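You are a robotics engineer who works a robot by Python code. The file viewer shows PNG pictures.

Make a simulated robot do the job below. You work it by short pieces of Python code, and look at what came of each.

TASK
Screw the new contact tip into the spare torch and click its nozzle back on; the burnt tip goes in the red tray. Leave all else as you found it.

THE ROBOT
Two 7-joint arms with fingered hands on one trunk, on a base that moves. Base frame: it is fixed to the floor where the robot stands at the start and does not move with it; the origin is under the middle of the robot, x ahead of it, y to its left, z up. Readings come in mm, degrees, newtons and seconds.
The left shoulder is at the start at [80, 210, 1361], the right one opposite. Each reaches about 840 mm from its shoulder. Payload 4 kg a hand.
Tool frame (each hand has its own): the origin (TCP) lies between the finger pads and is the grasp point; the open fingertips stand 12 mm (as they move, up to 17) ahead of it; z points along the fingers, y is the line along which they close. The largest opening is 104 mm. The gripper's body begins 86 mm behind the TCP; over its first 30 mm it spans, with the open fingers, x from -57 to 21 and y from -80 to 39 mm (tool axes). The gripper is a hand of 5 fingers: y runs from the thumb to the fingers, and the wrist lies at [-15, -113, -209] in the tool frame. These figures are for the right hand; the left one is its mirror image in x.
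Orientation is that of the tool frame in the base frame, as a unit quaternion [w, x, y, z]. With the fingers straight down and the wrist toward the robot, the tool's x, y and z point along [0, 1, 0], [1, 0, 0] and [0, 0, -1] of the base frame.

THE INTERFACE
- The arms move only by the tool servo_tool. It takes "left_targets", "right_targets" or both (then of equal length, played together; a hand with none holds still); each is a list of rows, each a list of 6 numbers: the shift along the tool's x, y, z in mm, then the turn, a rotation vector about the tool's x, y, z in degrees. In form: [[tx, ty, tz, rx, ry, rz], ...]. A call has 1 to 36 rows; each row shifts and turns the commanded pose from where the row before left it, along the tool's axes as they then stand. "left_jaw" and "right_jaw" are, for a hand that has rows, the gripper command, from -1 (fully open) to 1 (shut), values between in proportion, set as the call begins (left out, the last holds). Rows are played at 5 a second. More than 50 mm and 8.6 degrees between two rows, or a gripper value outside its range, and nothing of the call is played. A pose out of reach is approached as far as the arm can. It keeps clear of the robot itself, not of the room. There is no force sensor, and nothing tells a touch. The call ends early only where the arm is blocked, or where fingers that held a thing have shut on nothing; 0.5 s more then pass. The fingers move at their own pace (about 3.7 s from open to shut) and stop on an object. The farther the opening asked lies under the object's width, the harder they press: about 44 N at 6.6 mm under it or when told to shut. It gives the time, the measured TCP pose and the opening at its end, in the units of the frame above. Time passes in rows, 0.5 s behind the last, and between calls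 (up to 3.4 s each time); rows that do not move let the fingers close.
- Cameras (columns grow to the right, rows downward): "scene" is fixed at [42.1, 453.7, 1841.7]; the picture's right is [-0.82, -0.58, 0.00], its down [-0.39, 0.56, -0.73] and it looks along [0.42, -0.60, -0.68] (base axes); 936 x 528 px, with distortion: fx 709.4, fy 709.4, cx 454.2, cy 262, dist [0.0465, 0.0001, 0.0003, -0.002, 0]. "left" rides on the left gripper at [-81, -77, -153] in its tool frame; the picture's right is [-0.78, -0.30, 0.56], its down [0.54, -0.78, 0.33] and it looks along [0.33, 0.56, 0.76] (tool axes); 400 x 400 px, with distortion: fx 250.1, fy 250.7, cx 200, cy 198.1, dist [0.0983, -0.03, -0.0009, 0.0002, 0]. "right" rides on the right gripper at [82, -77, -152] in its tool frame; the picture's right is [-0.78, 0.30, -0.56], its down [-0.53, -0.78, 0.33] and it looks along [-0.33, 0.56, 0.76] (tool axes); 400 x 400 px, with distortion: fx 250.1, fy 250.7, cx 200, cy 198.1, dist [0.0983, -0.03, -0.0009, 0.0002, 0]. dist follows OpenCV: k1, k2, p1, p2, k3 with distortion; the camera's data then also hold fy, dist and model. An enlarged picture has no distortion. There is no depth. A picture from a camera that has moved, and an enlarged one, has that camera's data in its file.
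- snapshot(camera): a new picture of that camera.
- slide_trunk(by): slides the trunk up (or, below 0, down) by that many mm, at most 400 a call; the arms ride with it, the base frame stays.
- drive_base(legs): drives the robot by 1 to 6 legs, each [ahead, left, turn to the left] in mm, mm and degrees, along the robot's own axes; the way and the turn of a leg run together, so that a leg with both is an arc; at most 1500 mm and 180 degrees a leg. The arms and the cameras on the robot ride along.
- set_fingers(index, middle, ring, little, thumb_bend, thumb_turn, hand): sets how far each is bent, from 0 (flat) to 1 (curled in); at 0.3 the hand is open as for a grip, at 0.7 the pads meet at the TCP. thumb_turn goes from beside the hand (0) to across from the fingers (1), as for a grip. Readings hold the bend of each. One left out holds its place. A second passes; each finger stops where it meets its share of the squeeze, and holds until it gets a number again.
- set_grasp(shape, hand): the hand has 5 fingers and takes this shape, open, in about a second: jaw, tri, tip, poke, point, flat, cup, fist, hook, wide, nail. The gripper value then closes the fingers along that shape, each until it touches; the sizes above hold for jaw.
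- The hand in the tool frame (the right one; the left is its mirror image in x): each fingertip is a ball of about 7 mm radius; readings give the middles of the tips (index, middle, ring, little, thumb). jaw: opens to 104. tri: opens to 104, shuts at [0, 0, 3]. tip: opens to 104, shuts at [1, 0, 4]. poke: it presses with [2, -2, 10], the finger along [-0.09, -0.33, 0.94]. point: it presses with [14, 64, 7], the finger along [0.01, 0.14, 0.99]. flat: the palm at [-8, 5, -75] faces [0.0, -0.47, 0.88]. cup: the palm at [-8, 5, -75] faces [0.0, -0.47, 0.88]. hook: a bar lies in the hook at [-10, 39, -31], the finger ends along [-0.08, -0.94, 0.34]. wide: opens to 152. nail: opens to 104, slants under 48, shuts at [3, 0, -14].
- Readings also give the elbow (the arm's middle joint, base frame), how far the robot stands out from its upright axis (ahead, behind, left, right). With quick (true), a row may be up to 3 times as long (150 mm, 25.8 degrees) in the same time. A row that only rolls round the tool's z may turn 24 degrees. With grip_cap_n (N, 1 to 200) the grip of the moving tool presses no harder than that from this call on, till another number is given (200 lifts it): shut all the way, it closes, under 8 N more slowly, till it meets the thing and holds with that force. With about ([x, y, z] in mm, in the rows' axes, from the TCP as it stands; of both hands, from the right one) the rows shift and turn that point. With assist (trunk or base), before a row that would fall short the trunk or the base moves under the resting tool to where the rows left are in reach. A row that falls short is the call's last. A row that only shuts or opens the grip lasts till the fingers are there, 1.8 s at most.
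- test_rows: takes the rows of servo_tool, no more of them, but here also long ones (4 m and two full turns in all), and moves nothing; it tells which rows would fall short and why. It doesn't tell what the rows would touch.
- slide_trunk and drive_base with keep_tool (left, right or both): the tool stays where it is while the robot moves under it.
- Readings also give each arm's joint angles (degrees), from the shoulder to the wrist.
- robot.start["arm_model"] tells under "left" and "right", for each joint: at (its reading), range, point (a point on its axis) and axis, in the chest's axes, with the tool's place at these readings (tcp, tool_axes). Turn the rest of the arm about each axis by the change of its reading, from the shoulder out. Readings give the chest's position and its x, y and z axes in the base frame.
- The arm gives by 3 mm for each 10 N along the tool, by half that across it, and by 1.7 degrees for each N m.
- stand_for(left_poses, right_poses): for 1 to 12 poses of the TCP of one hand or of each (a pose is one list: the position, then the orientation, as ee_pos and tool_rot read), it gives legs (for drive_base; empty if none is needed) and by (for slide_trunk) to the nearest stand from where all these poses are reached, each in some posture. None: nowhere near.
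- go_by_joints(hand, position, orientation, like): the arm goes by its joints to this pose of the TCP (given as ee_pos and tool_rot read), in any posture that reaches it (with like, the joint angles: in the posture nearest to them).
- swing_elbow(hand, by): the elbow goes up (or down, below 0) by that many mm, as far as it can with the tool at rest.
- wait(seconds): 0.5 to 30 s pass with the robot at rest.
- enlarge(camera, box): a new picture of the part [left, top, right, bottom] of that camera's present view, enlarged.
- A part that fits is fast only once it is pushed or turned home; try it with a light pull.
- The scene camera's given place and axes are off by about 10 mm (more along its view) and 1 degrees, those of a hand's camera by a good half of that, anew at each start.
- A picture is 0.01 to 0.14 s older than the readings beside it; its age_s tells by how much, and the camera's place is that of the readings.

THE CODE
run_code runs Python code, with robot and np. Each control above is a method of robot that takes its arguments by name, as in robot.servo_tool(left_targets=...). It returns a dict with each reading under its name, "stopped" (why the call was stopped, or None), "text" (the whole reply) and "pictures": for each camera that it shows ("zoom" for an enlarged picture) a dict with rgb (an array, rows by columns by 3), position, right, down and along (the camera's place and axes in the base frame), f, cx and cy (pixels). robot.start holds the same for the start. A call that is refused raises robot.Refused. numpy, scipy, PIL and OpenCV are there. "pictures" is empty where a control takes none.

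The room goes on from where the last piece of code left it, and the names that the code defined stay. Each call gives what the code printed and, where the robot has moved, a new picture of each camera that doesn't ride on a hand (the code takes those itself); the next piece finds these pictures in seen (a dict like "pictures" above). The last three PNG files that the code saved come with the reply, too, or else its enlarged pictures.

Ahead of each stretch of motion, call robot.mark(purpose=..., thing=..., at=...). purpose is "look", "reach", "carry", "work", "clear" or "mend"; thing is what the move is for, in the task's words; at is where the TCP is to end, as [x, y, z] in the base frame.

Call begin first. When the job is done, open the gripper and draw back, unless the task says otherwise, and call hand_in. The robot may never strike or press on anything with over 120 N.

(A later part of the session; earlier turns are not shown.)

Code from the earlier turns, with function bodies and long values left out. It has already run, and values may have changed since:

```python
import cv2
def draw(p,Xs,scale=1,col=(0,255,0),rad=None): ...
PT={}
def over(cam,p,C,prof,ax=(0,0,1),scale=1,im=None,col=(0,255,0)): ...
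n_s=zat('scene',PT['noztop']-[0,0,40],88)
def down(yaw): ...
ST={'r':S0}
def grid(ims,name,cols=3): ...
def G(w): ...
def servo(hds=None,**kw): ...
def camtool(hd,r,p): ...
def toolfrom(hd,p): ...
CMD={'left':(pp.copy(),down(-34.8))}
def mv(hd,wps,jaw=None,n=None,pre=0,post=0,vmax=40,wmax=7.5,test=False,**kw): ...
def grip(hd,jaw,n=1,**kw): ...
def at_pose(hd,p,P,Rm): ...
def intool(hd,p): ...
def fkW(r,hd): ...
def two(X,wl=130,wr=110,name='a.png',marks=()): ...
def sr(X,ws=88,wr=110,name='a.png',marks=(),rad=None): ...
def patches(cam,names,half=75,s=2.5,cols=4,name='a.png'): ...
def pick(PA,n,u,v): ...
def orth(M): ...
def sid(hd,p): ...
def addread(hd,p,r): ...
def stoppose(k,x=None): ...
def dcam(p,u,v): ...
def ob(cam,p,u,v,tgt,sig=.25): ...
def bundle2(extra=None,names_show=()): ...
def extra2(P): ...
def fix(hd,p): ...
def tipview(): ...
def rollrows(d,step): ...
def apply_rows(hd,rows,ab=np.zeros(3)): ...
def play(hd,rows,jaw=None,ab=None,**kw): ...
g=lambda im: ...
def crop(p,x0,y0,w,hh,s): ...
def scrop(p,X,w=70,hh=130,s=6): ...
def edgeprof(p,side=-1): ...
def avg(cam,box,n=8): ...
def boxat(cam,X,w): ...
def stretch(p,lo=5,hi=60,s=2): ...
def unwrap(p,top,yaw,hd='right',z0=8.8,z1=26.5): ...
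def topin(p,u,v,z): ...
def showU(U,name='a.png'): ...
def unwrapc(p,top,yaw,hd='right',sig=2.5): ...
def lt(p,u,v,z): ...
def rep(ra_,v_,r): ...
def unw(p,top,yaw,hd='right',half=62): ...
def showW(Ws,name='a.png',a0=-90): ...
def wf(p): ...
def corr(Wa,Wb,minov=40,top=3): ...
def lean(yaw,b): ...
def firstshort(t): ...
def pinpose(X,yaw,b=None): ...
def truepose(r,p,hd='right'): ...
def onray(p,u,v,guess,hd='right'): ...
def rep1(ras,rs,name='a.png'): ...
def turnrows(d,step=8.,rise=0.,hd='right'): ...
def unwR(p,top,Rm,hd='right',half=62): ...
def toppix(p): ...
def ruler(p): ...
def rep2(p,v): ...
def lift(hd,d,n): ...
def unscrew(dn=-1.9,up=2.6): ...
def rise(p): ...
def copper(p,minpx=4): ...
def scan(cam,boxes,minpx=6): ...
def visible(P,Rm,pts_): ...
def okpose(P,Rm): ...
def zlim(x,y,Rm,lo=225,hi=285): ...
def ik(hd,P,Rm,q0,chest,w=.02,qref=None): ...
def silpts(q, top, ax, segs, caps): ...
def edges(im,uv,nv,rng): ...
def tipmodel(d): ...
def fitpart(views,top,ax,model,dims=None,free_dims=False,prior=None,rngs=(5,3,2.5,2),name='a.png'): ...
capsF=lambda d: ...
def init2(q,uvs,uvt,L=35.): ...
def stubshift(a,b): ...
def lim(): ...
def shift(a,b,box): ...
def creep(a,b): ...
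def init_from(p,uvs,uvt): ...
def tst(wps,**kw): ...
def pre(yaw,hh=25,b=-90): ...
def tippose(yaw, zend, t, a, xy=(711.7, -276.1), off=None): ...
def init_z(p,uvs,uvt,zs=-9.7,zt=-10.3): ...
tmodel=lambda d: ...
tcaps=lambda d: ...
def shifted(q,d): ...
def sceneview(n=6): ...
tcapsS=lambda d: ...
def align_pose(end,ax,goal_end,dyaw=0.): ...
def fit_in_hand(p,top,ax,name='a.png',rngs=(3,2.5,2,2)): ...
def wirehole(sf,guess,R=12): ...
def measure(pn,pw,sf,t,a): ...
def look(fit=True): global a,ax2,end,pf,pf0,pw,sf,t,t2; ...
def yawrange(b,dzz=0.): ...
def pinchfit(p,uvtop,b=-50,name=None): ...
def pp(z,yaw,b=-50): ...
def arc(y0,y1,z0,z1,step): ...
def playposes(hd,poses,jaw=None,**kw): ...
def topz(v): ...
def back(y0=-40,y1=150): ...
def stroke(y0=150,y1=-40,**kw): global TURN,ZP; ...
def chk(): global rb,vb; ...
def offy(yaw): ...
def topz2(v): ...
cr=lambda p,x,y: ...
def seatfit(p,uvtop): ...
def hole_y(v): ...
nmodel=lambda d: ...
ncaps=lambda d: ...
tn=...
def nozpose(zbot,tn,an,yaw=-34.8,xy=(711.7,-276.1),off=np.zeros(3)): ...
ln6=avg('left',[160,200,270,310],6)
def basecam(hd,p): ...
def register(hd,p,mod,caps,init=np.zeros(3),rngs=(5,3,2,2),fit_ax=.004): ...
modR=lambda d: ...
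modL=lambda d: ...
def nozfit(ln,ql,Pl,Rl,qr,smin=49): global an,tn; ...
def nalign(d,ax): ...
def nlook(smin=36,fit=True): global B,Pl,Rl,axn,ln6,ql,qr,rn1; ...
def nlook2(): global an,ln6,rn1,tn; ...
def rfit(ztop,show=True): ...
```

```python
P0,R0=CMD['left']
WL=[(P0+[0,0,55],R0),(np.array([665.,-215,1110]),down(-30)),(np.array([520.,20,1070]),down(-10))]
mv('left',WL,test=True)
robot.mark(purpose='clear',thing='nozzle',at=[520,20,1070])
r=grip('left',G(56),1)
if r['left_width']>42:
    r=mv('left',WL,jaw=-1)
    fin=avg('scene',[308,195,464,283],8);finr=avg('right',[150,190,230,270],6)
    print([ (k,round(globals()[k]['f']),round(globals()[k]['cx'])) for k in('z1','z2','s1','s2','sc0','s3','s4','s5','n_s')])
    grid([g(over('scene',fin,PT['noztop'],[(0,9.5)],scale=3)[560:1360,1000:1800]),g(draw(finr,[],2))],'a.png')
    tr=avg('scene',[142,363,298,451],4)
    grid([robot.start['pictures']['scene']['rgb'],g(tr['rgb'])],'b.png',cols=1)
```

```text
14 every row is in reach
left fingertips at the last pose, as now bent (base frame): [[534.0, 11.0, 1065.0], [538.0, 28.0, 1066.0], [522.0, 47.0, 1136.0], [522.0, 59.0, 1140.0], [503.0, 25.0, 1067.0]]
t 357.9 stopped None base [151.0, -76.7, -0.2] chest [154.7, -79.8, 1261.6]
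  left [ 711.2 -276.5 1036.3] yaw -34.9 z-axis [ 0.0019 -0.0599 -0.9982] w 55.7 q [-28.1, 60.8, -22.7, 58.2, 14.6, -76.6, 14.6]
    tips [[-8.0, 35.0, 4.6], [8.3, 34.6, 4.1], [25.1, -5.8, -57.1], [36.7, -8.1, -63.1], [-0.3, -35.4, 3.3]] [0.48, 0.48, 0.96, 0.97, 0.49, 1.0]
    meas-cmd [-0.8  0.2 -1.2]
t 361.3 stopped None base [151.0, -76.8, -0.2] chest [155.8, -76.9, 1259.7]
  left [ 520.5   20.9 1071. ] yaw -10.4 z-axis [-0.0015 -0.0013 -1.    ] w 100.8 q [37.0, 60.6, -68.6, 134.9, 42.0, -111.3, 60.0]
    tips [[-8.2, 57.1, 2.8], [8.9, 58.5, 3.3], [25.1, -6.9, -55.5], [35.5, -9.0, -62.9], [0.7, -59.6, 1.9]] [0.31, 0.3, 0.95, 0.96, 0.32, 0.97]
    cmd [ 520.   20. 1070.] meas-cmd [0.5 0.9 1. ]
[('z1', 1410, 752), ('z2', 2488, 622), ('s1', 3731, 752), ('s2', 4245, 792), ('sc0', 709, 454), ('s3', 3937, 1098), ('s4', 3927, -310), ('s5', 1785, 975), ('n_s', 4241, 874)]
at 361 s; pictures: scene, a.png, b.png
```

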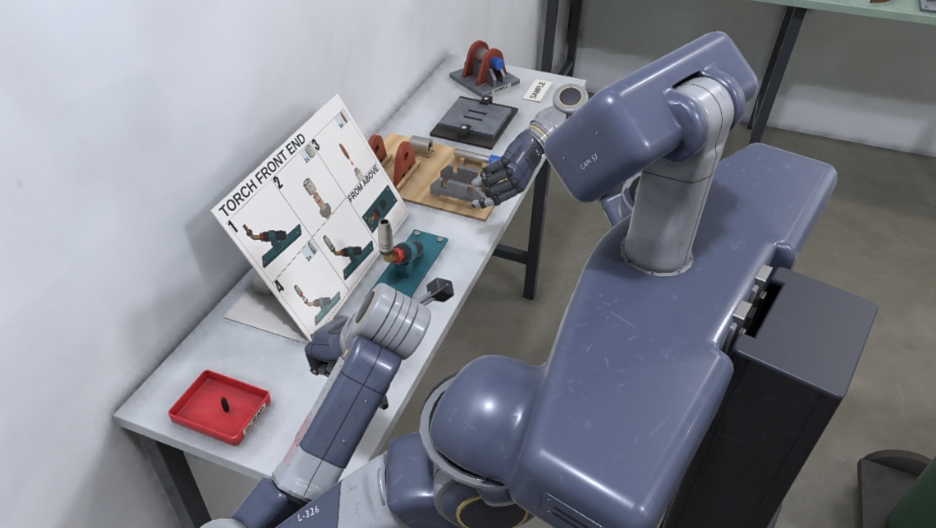

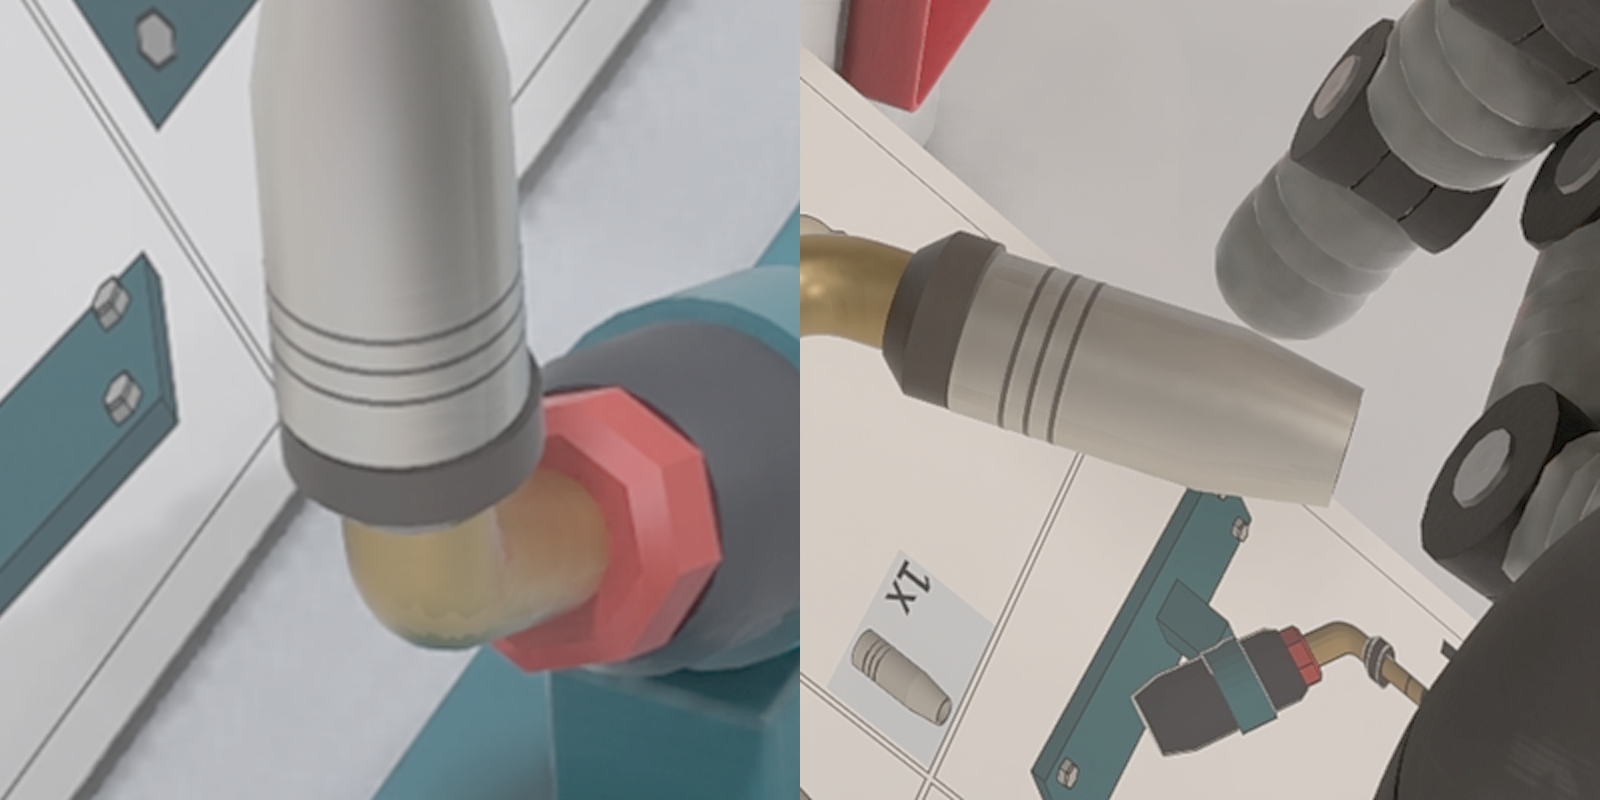

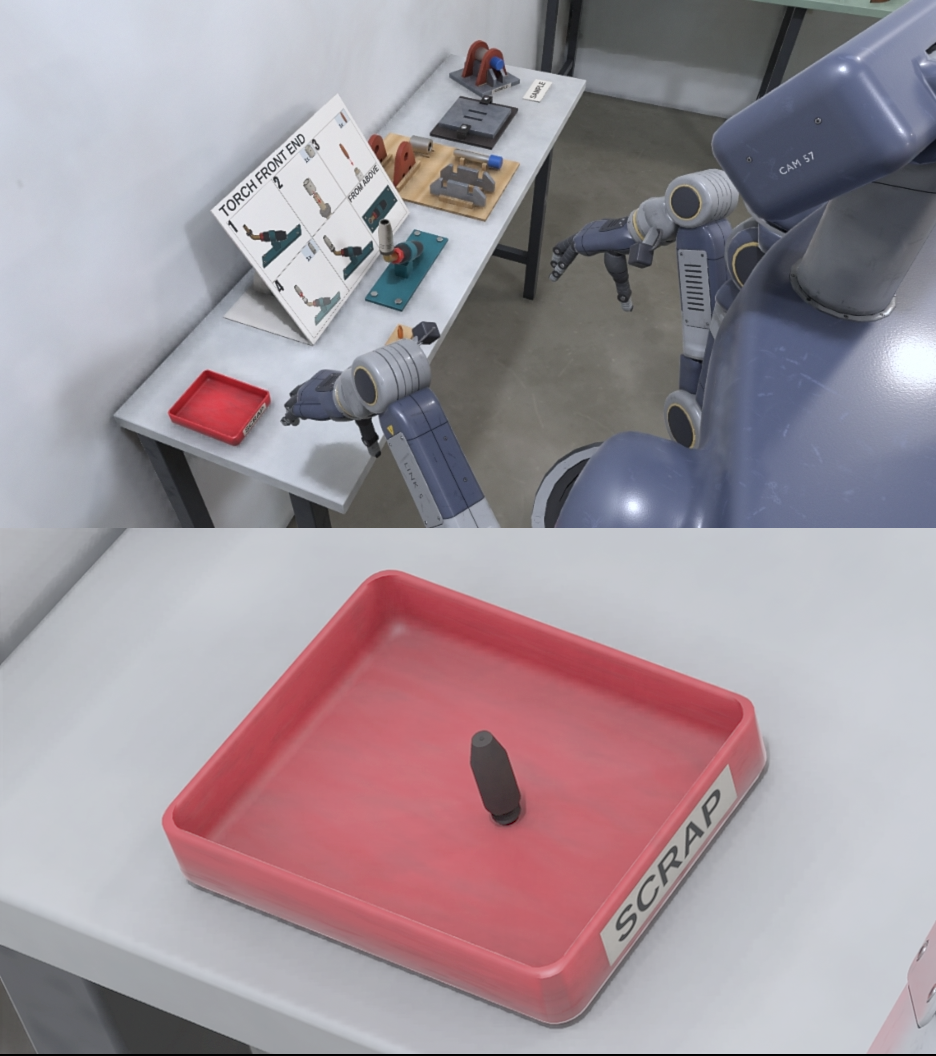

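```python
def warp_to(src,dst):
    K=lambda p:np.array([[p['f'],0,p['cx']],[0,p.get('fy',p['f']),p['cy']],[0,0,1.]])
    Rm=lambda p:np.array([p['right'],p['down'],p['along']],float)
    H=K(dst)@Rm(dst)@np.linalg.inv(Rm(src))@np.linalg.inv(K(src))
    return cv2.warpPerspective(src['rgb'],H,dst['rgb'].shape[1::-1],flags=cv2.INTER_CUBIC)
old=warp_to(n_s,fin)
c=lambda im:g(cv2.resize(im[125:391,335:601],(800,800),interpolation=cv2.INTER_CUBIC))
grid([c(old),c(fin['rgb'])],'a.png')
o={'f32':old.astype(np.float32)}
print('nozzle top',shift(o,fin,(420,138,500,200)),'grooves',shift(o,fin,(435,285,500,330)),'red nut',shift(o,fin,(520,320,580,400)))
```

```text
nozzle top (array([-2.22, -1.2 ], dtype=float32), 0.982) grooves (array([-2.3 , -1.41], dtype=float32), 0.939) red nut (array([-0.14, -0.17], dtype=float32), 0.99)
at 361 s; pictures: a.png
```

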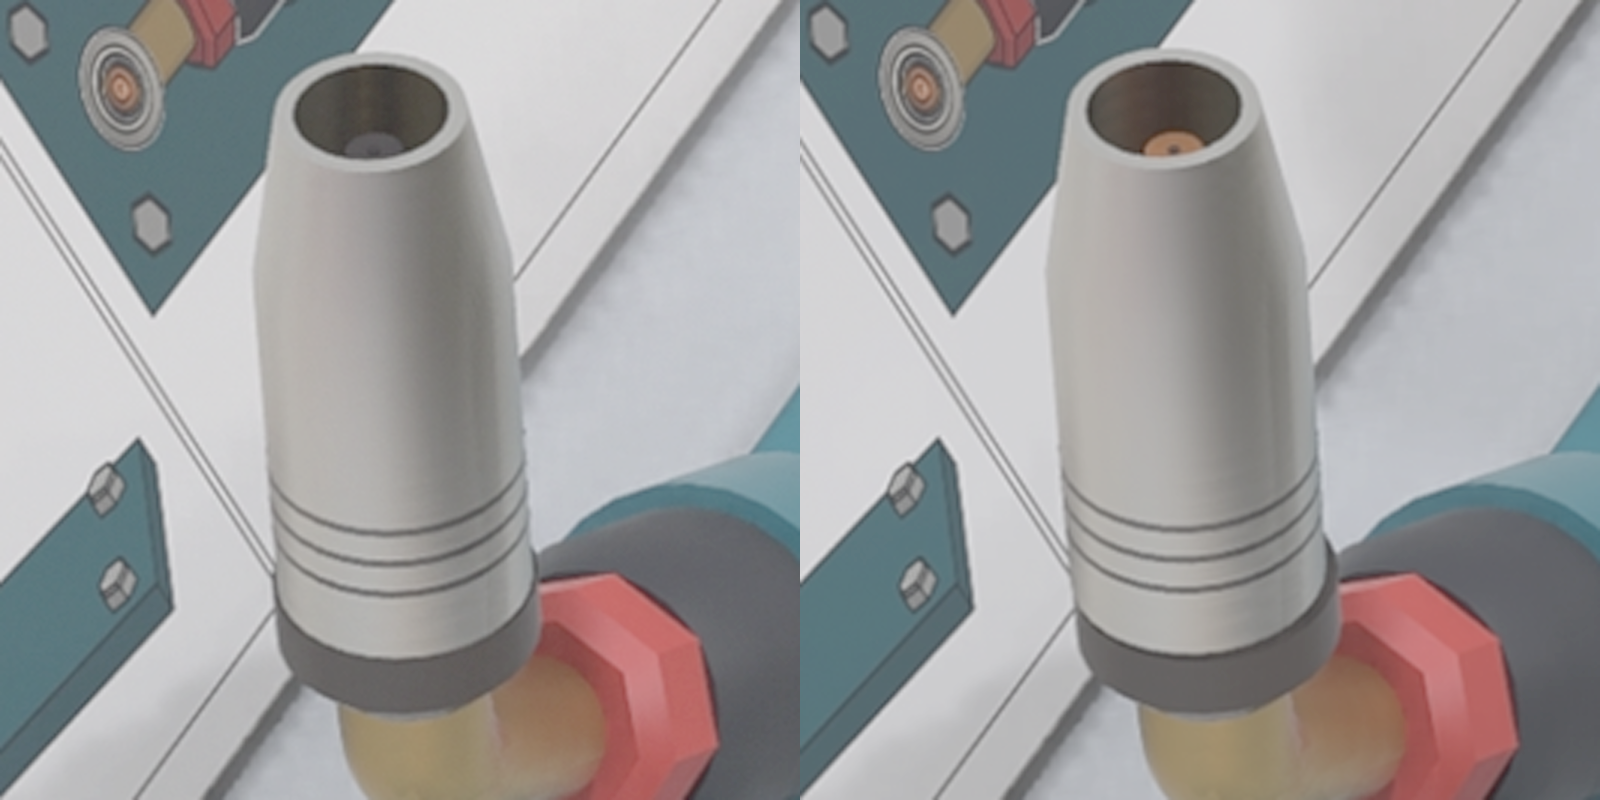

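Request:
hand_in()

```text
Handed in.
```

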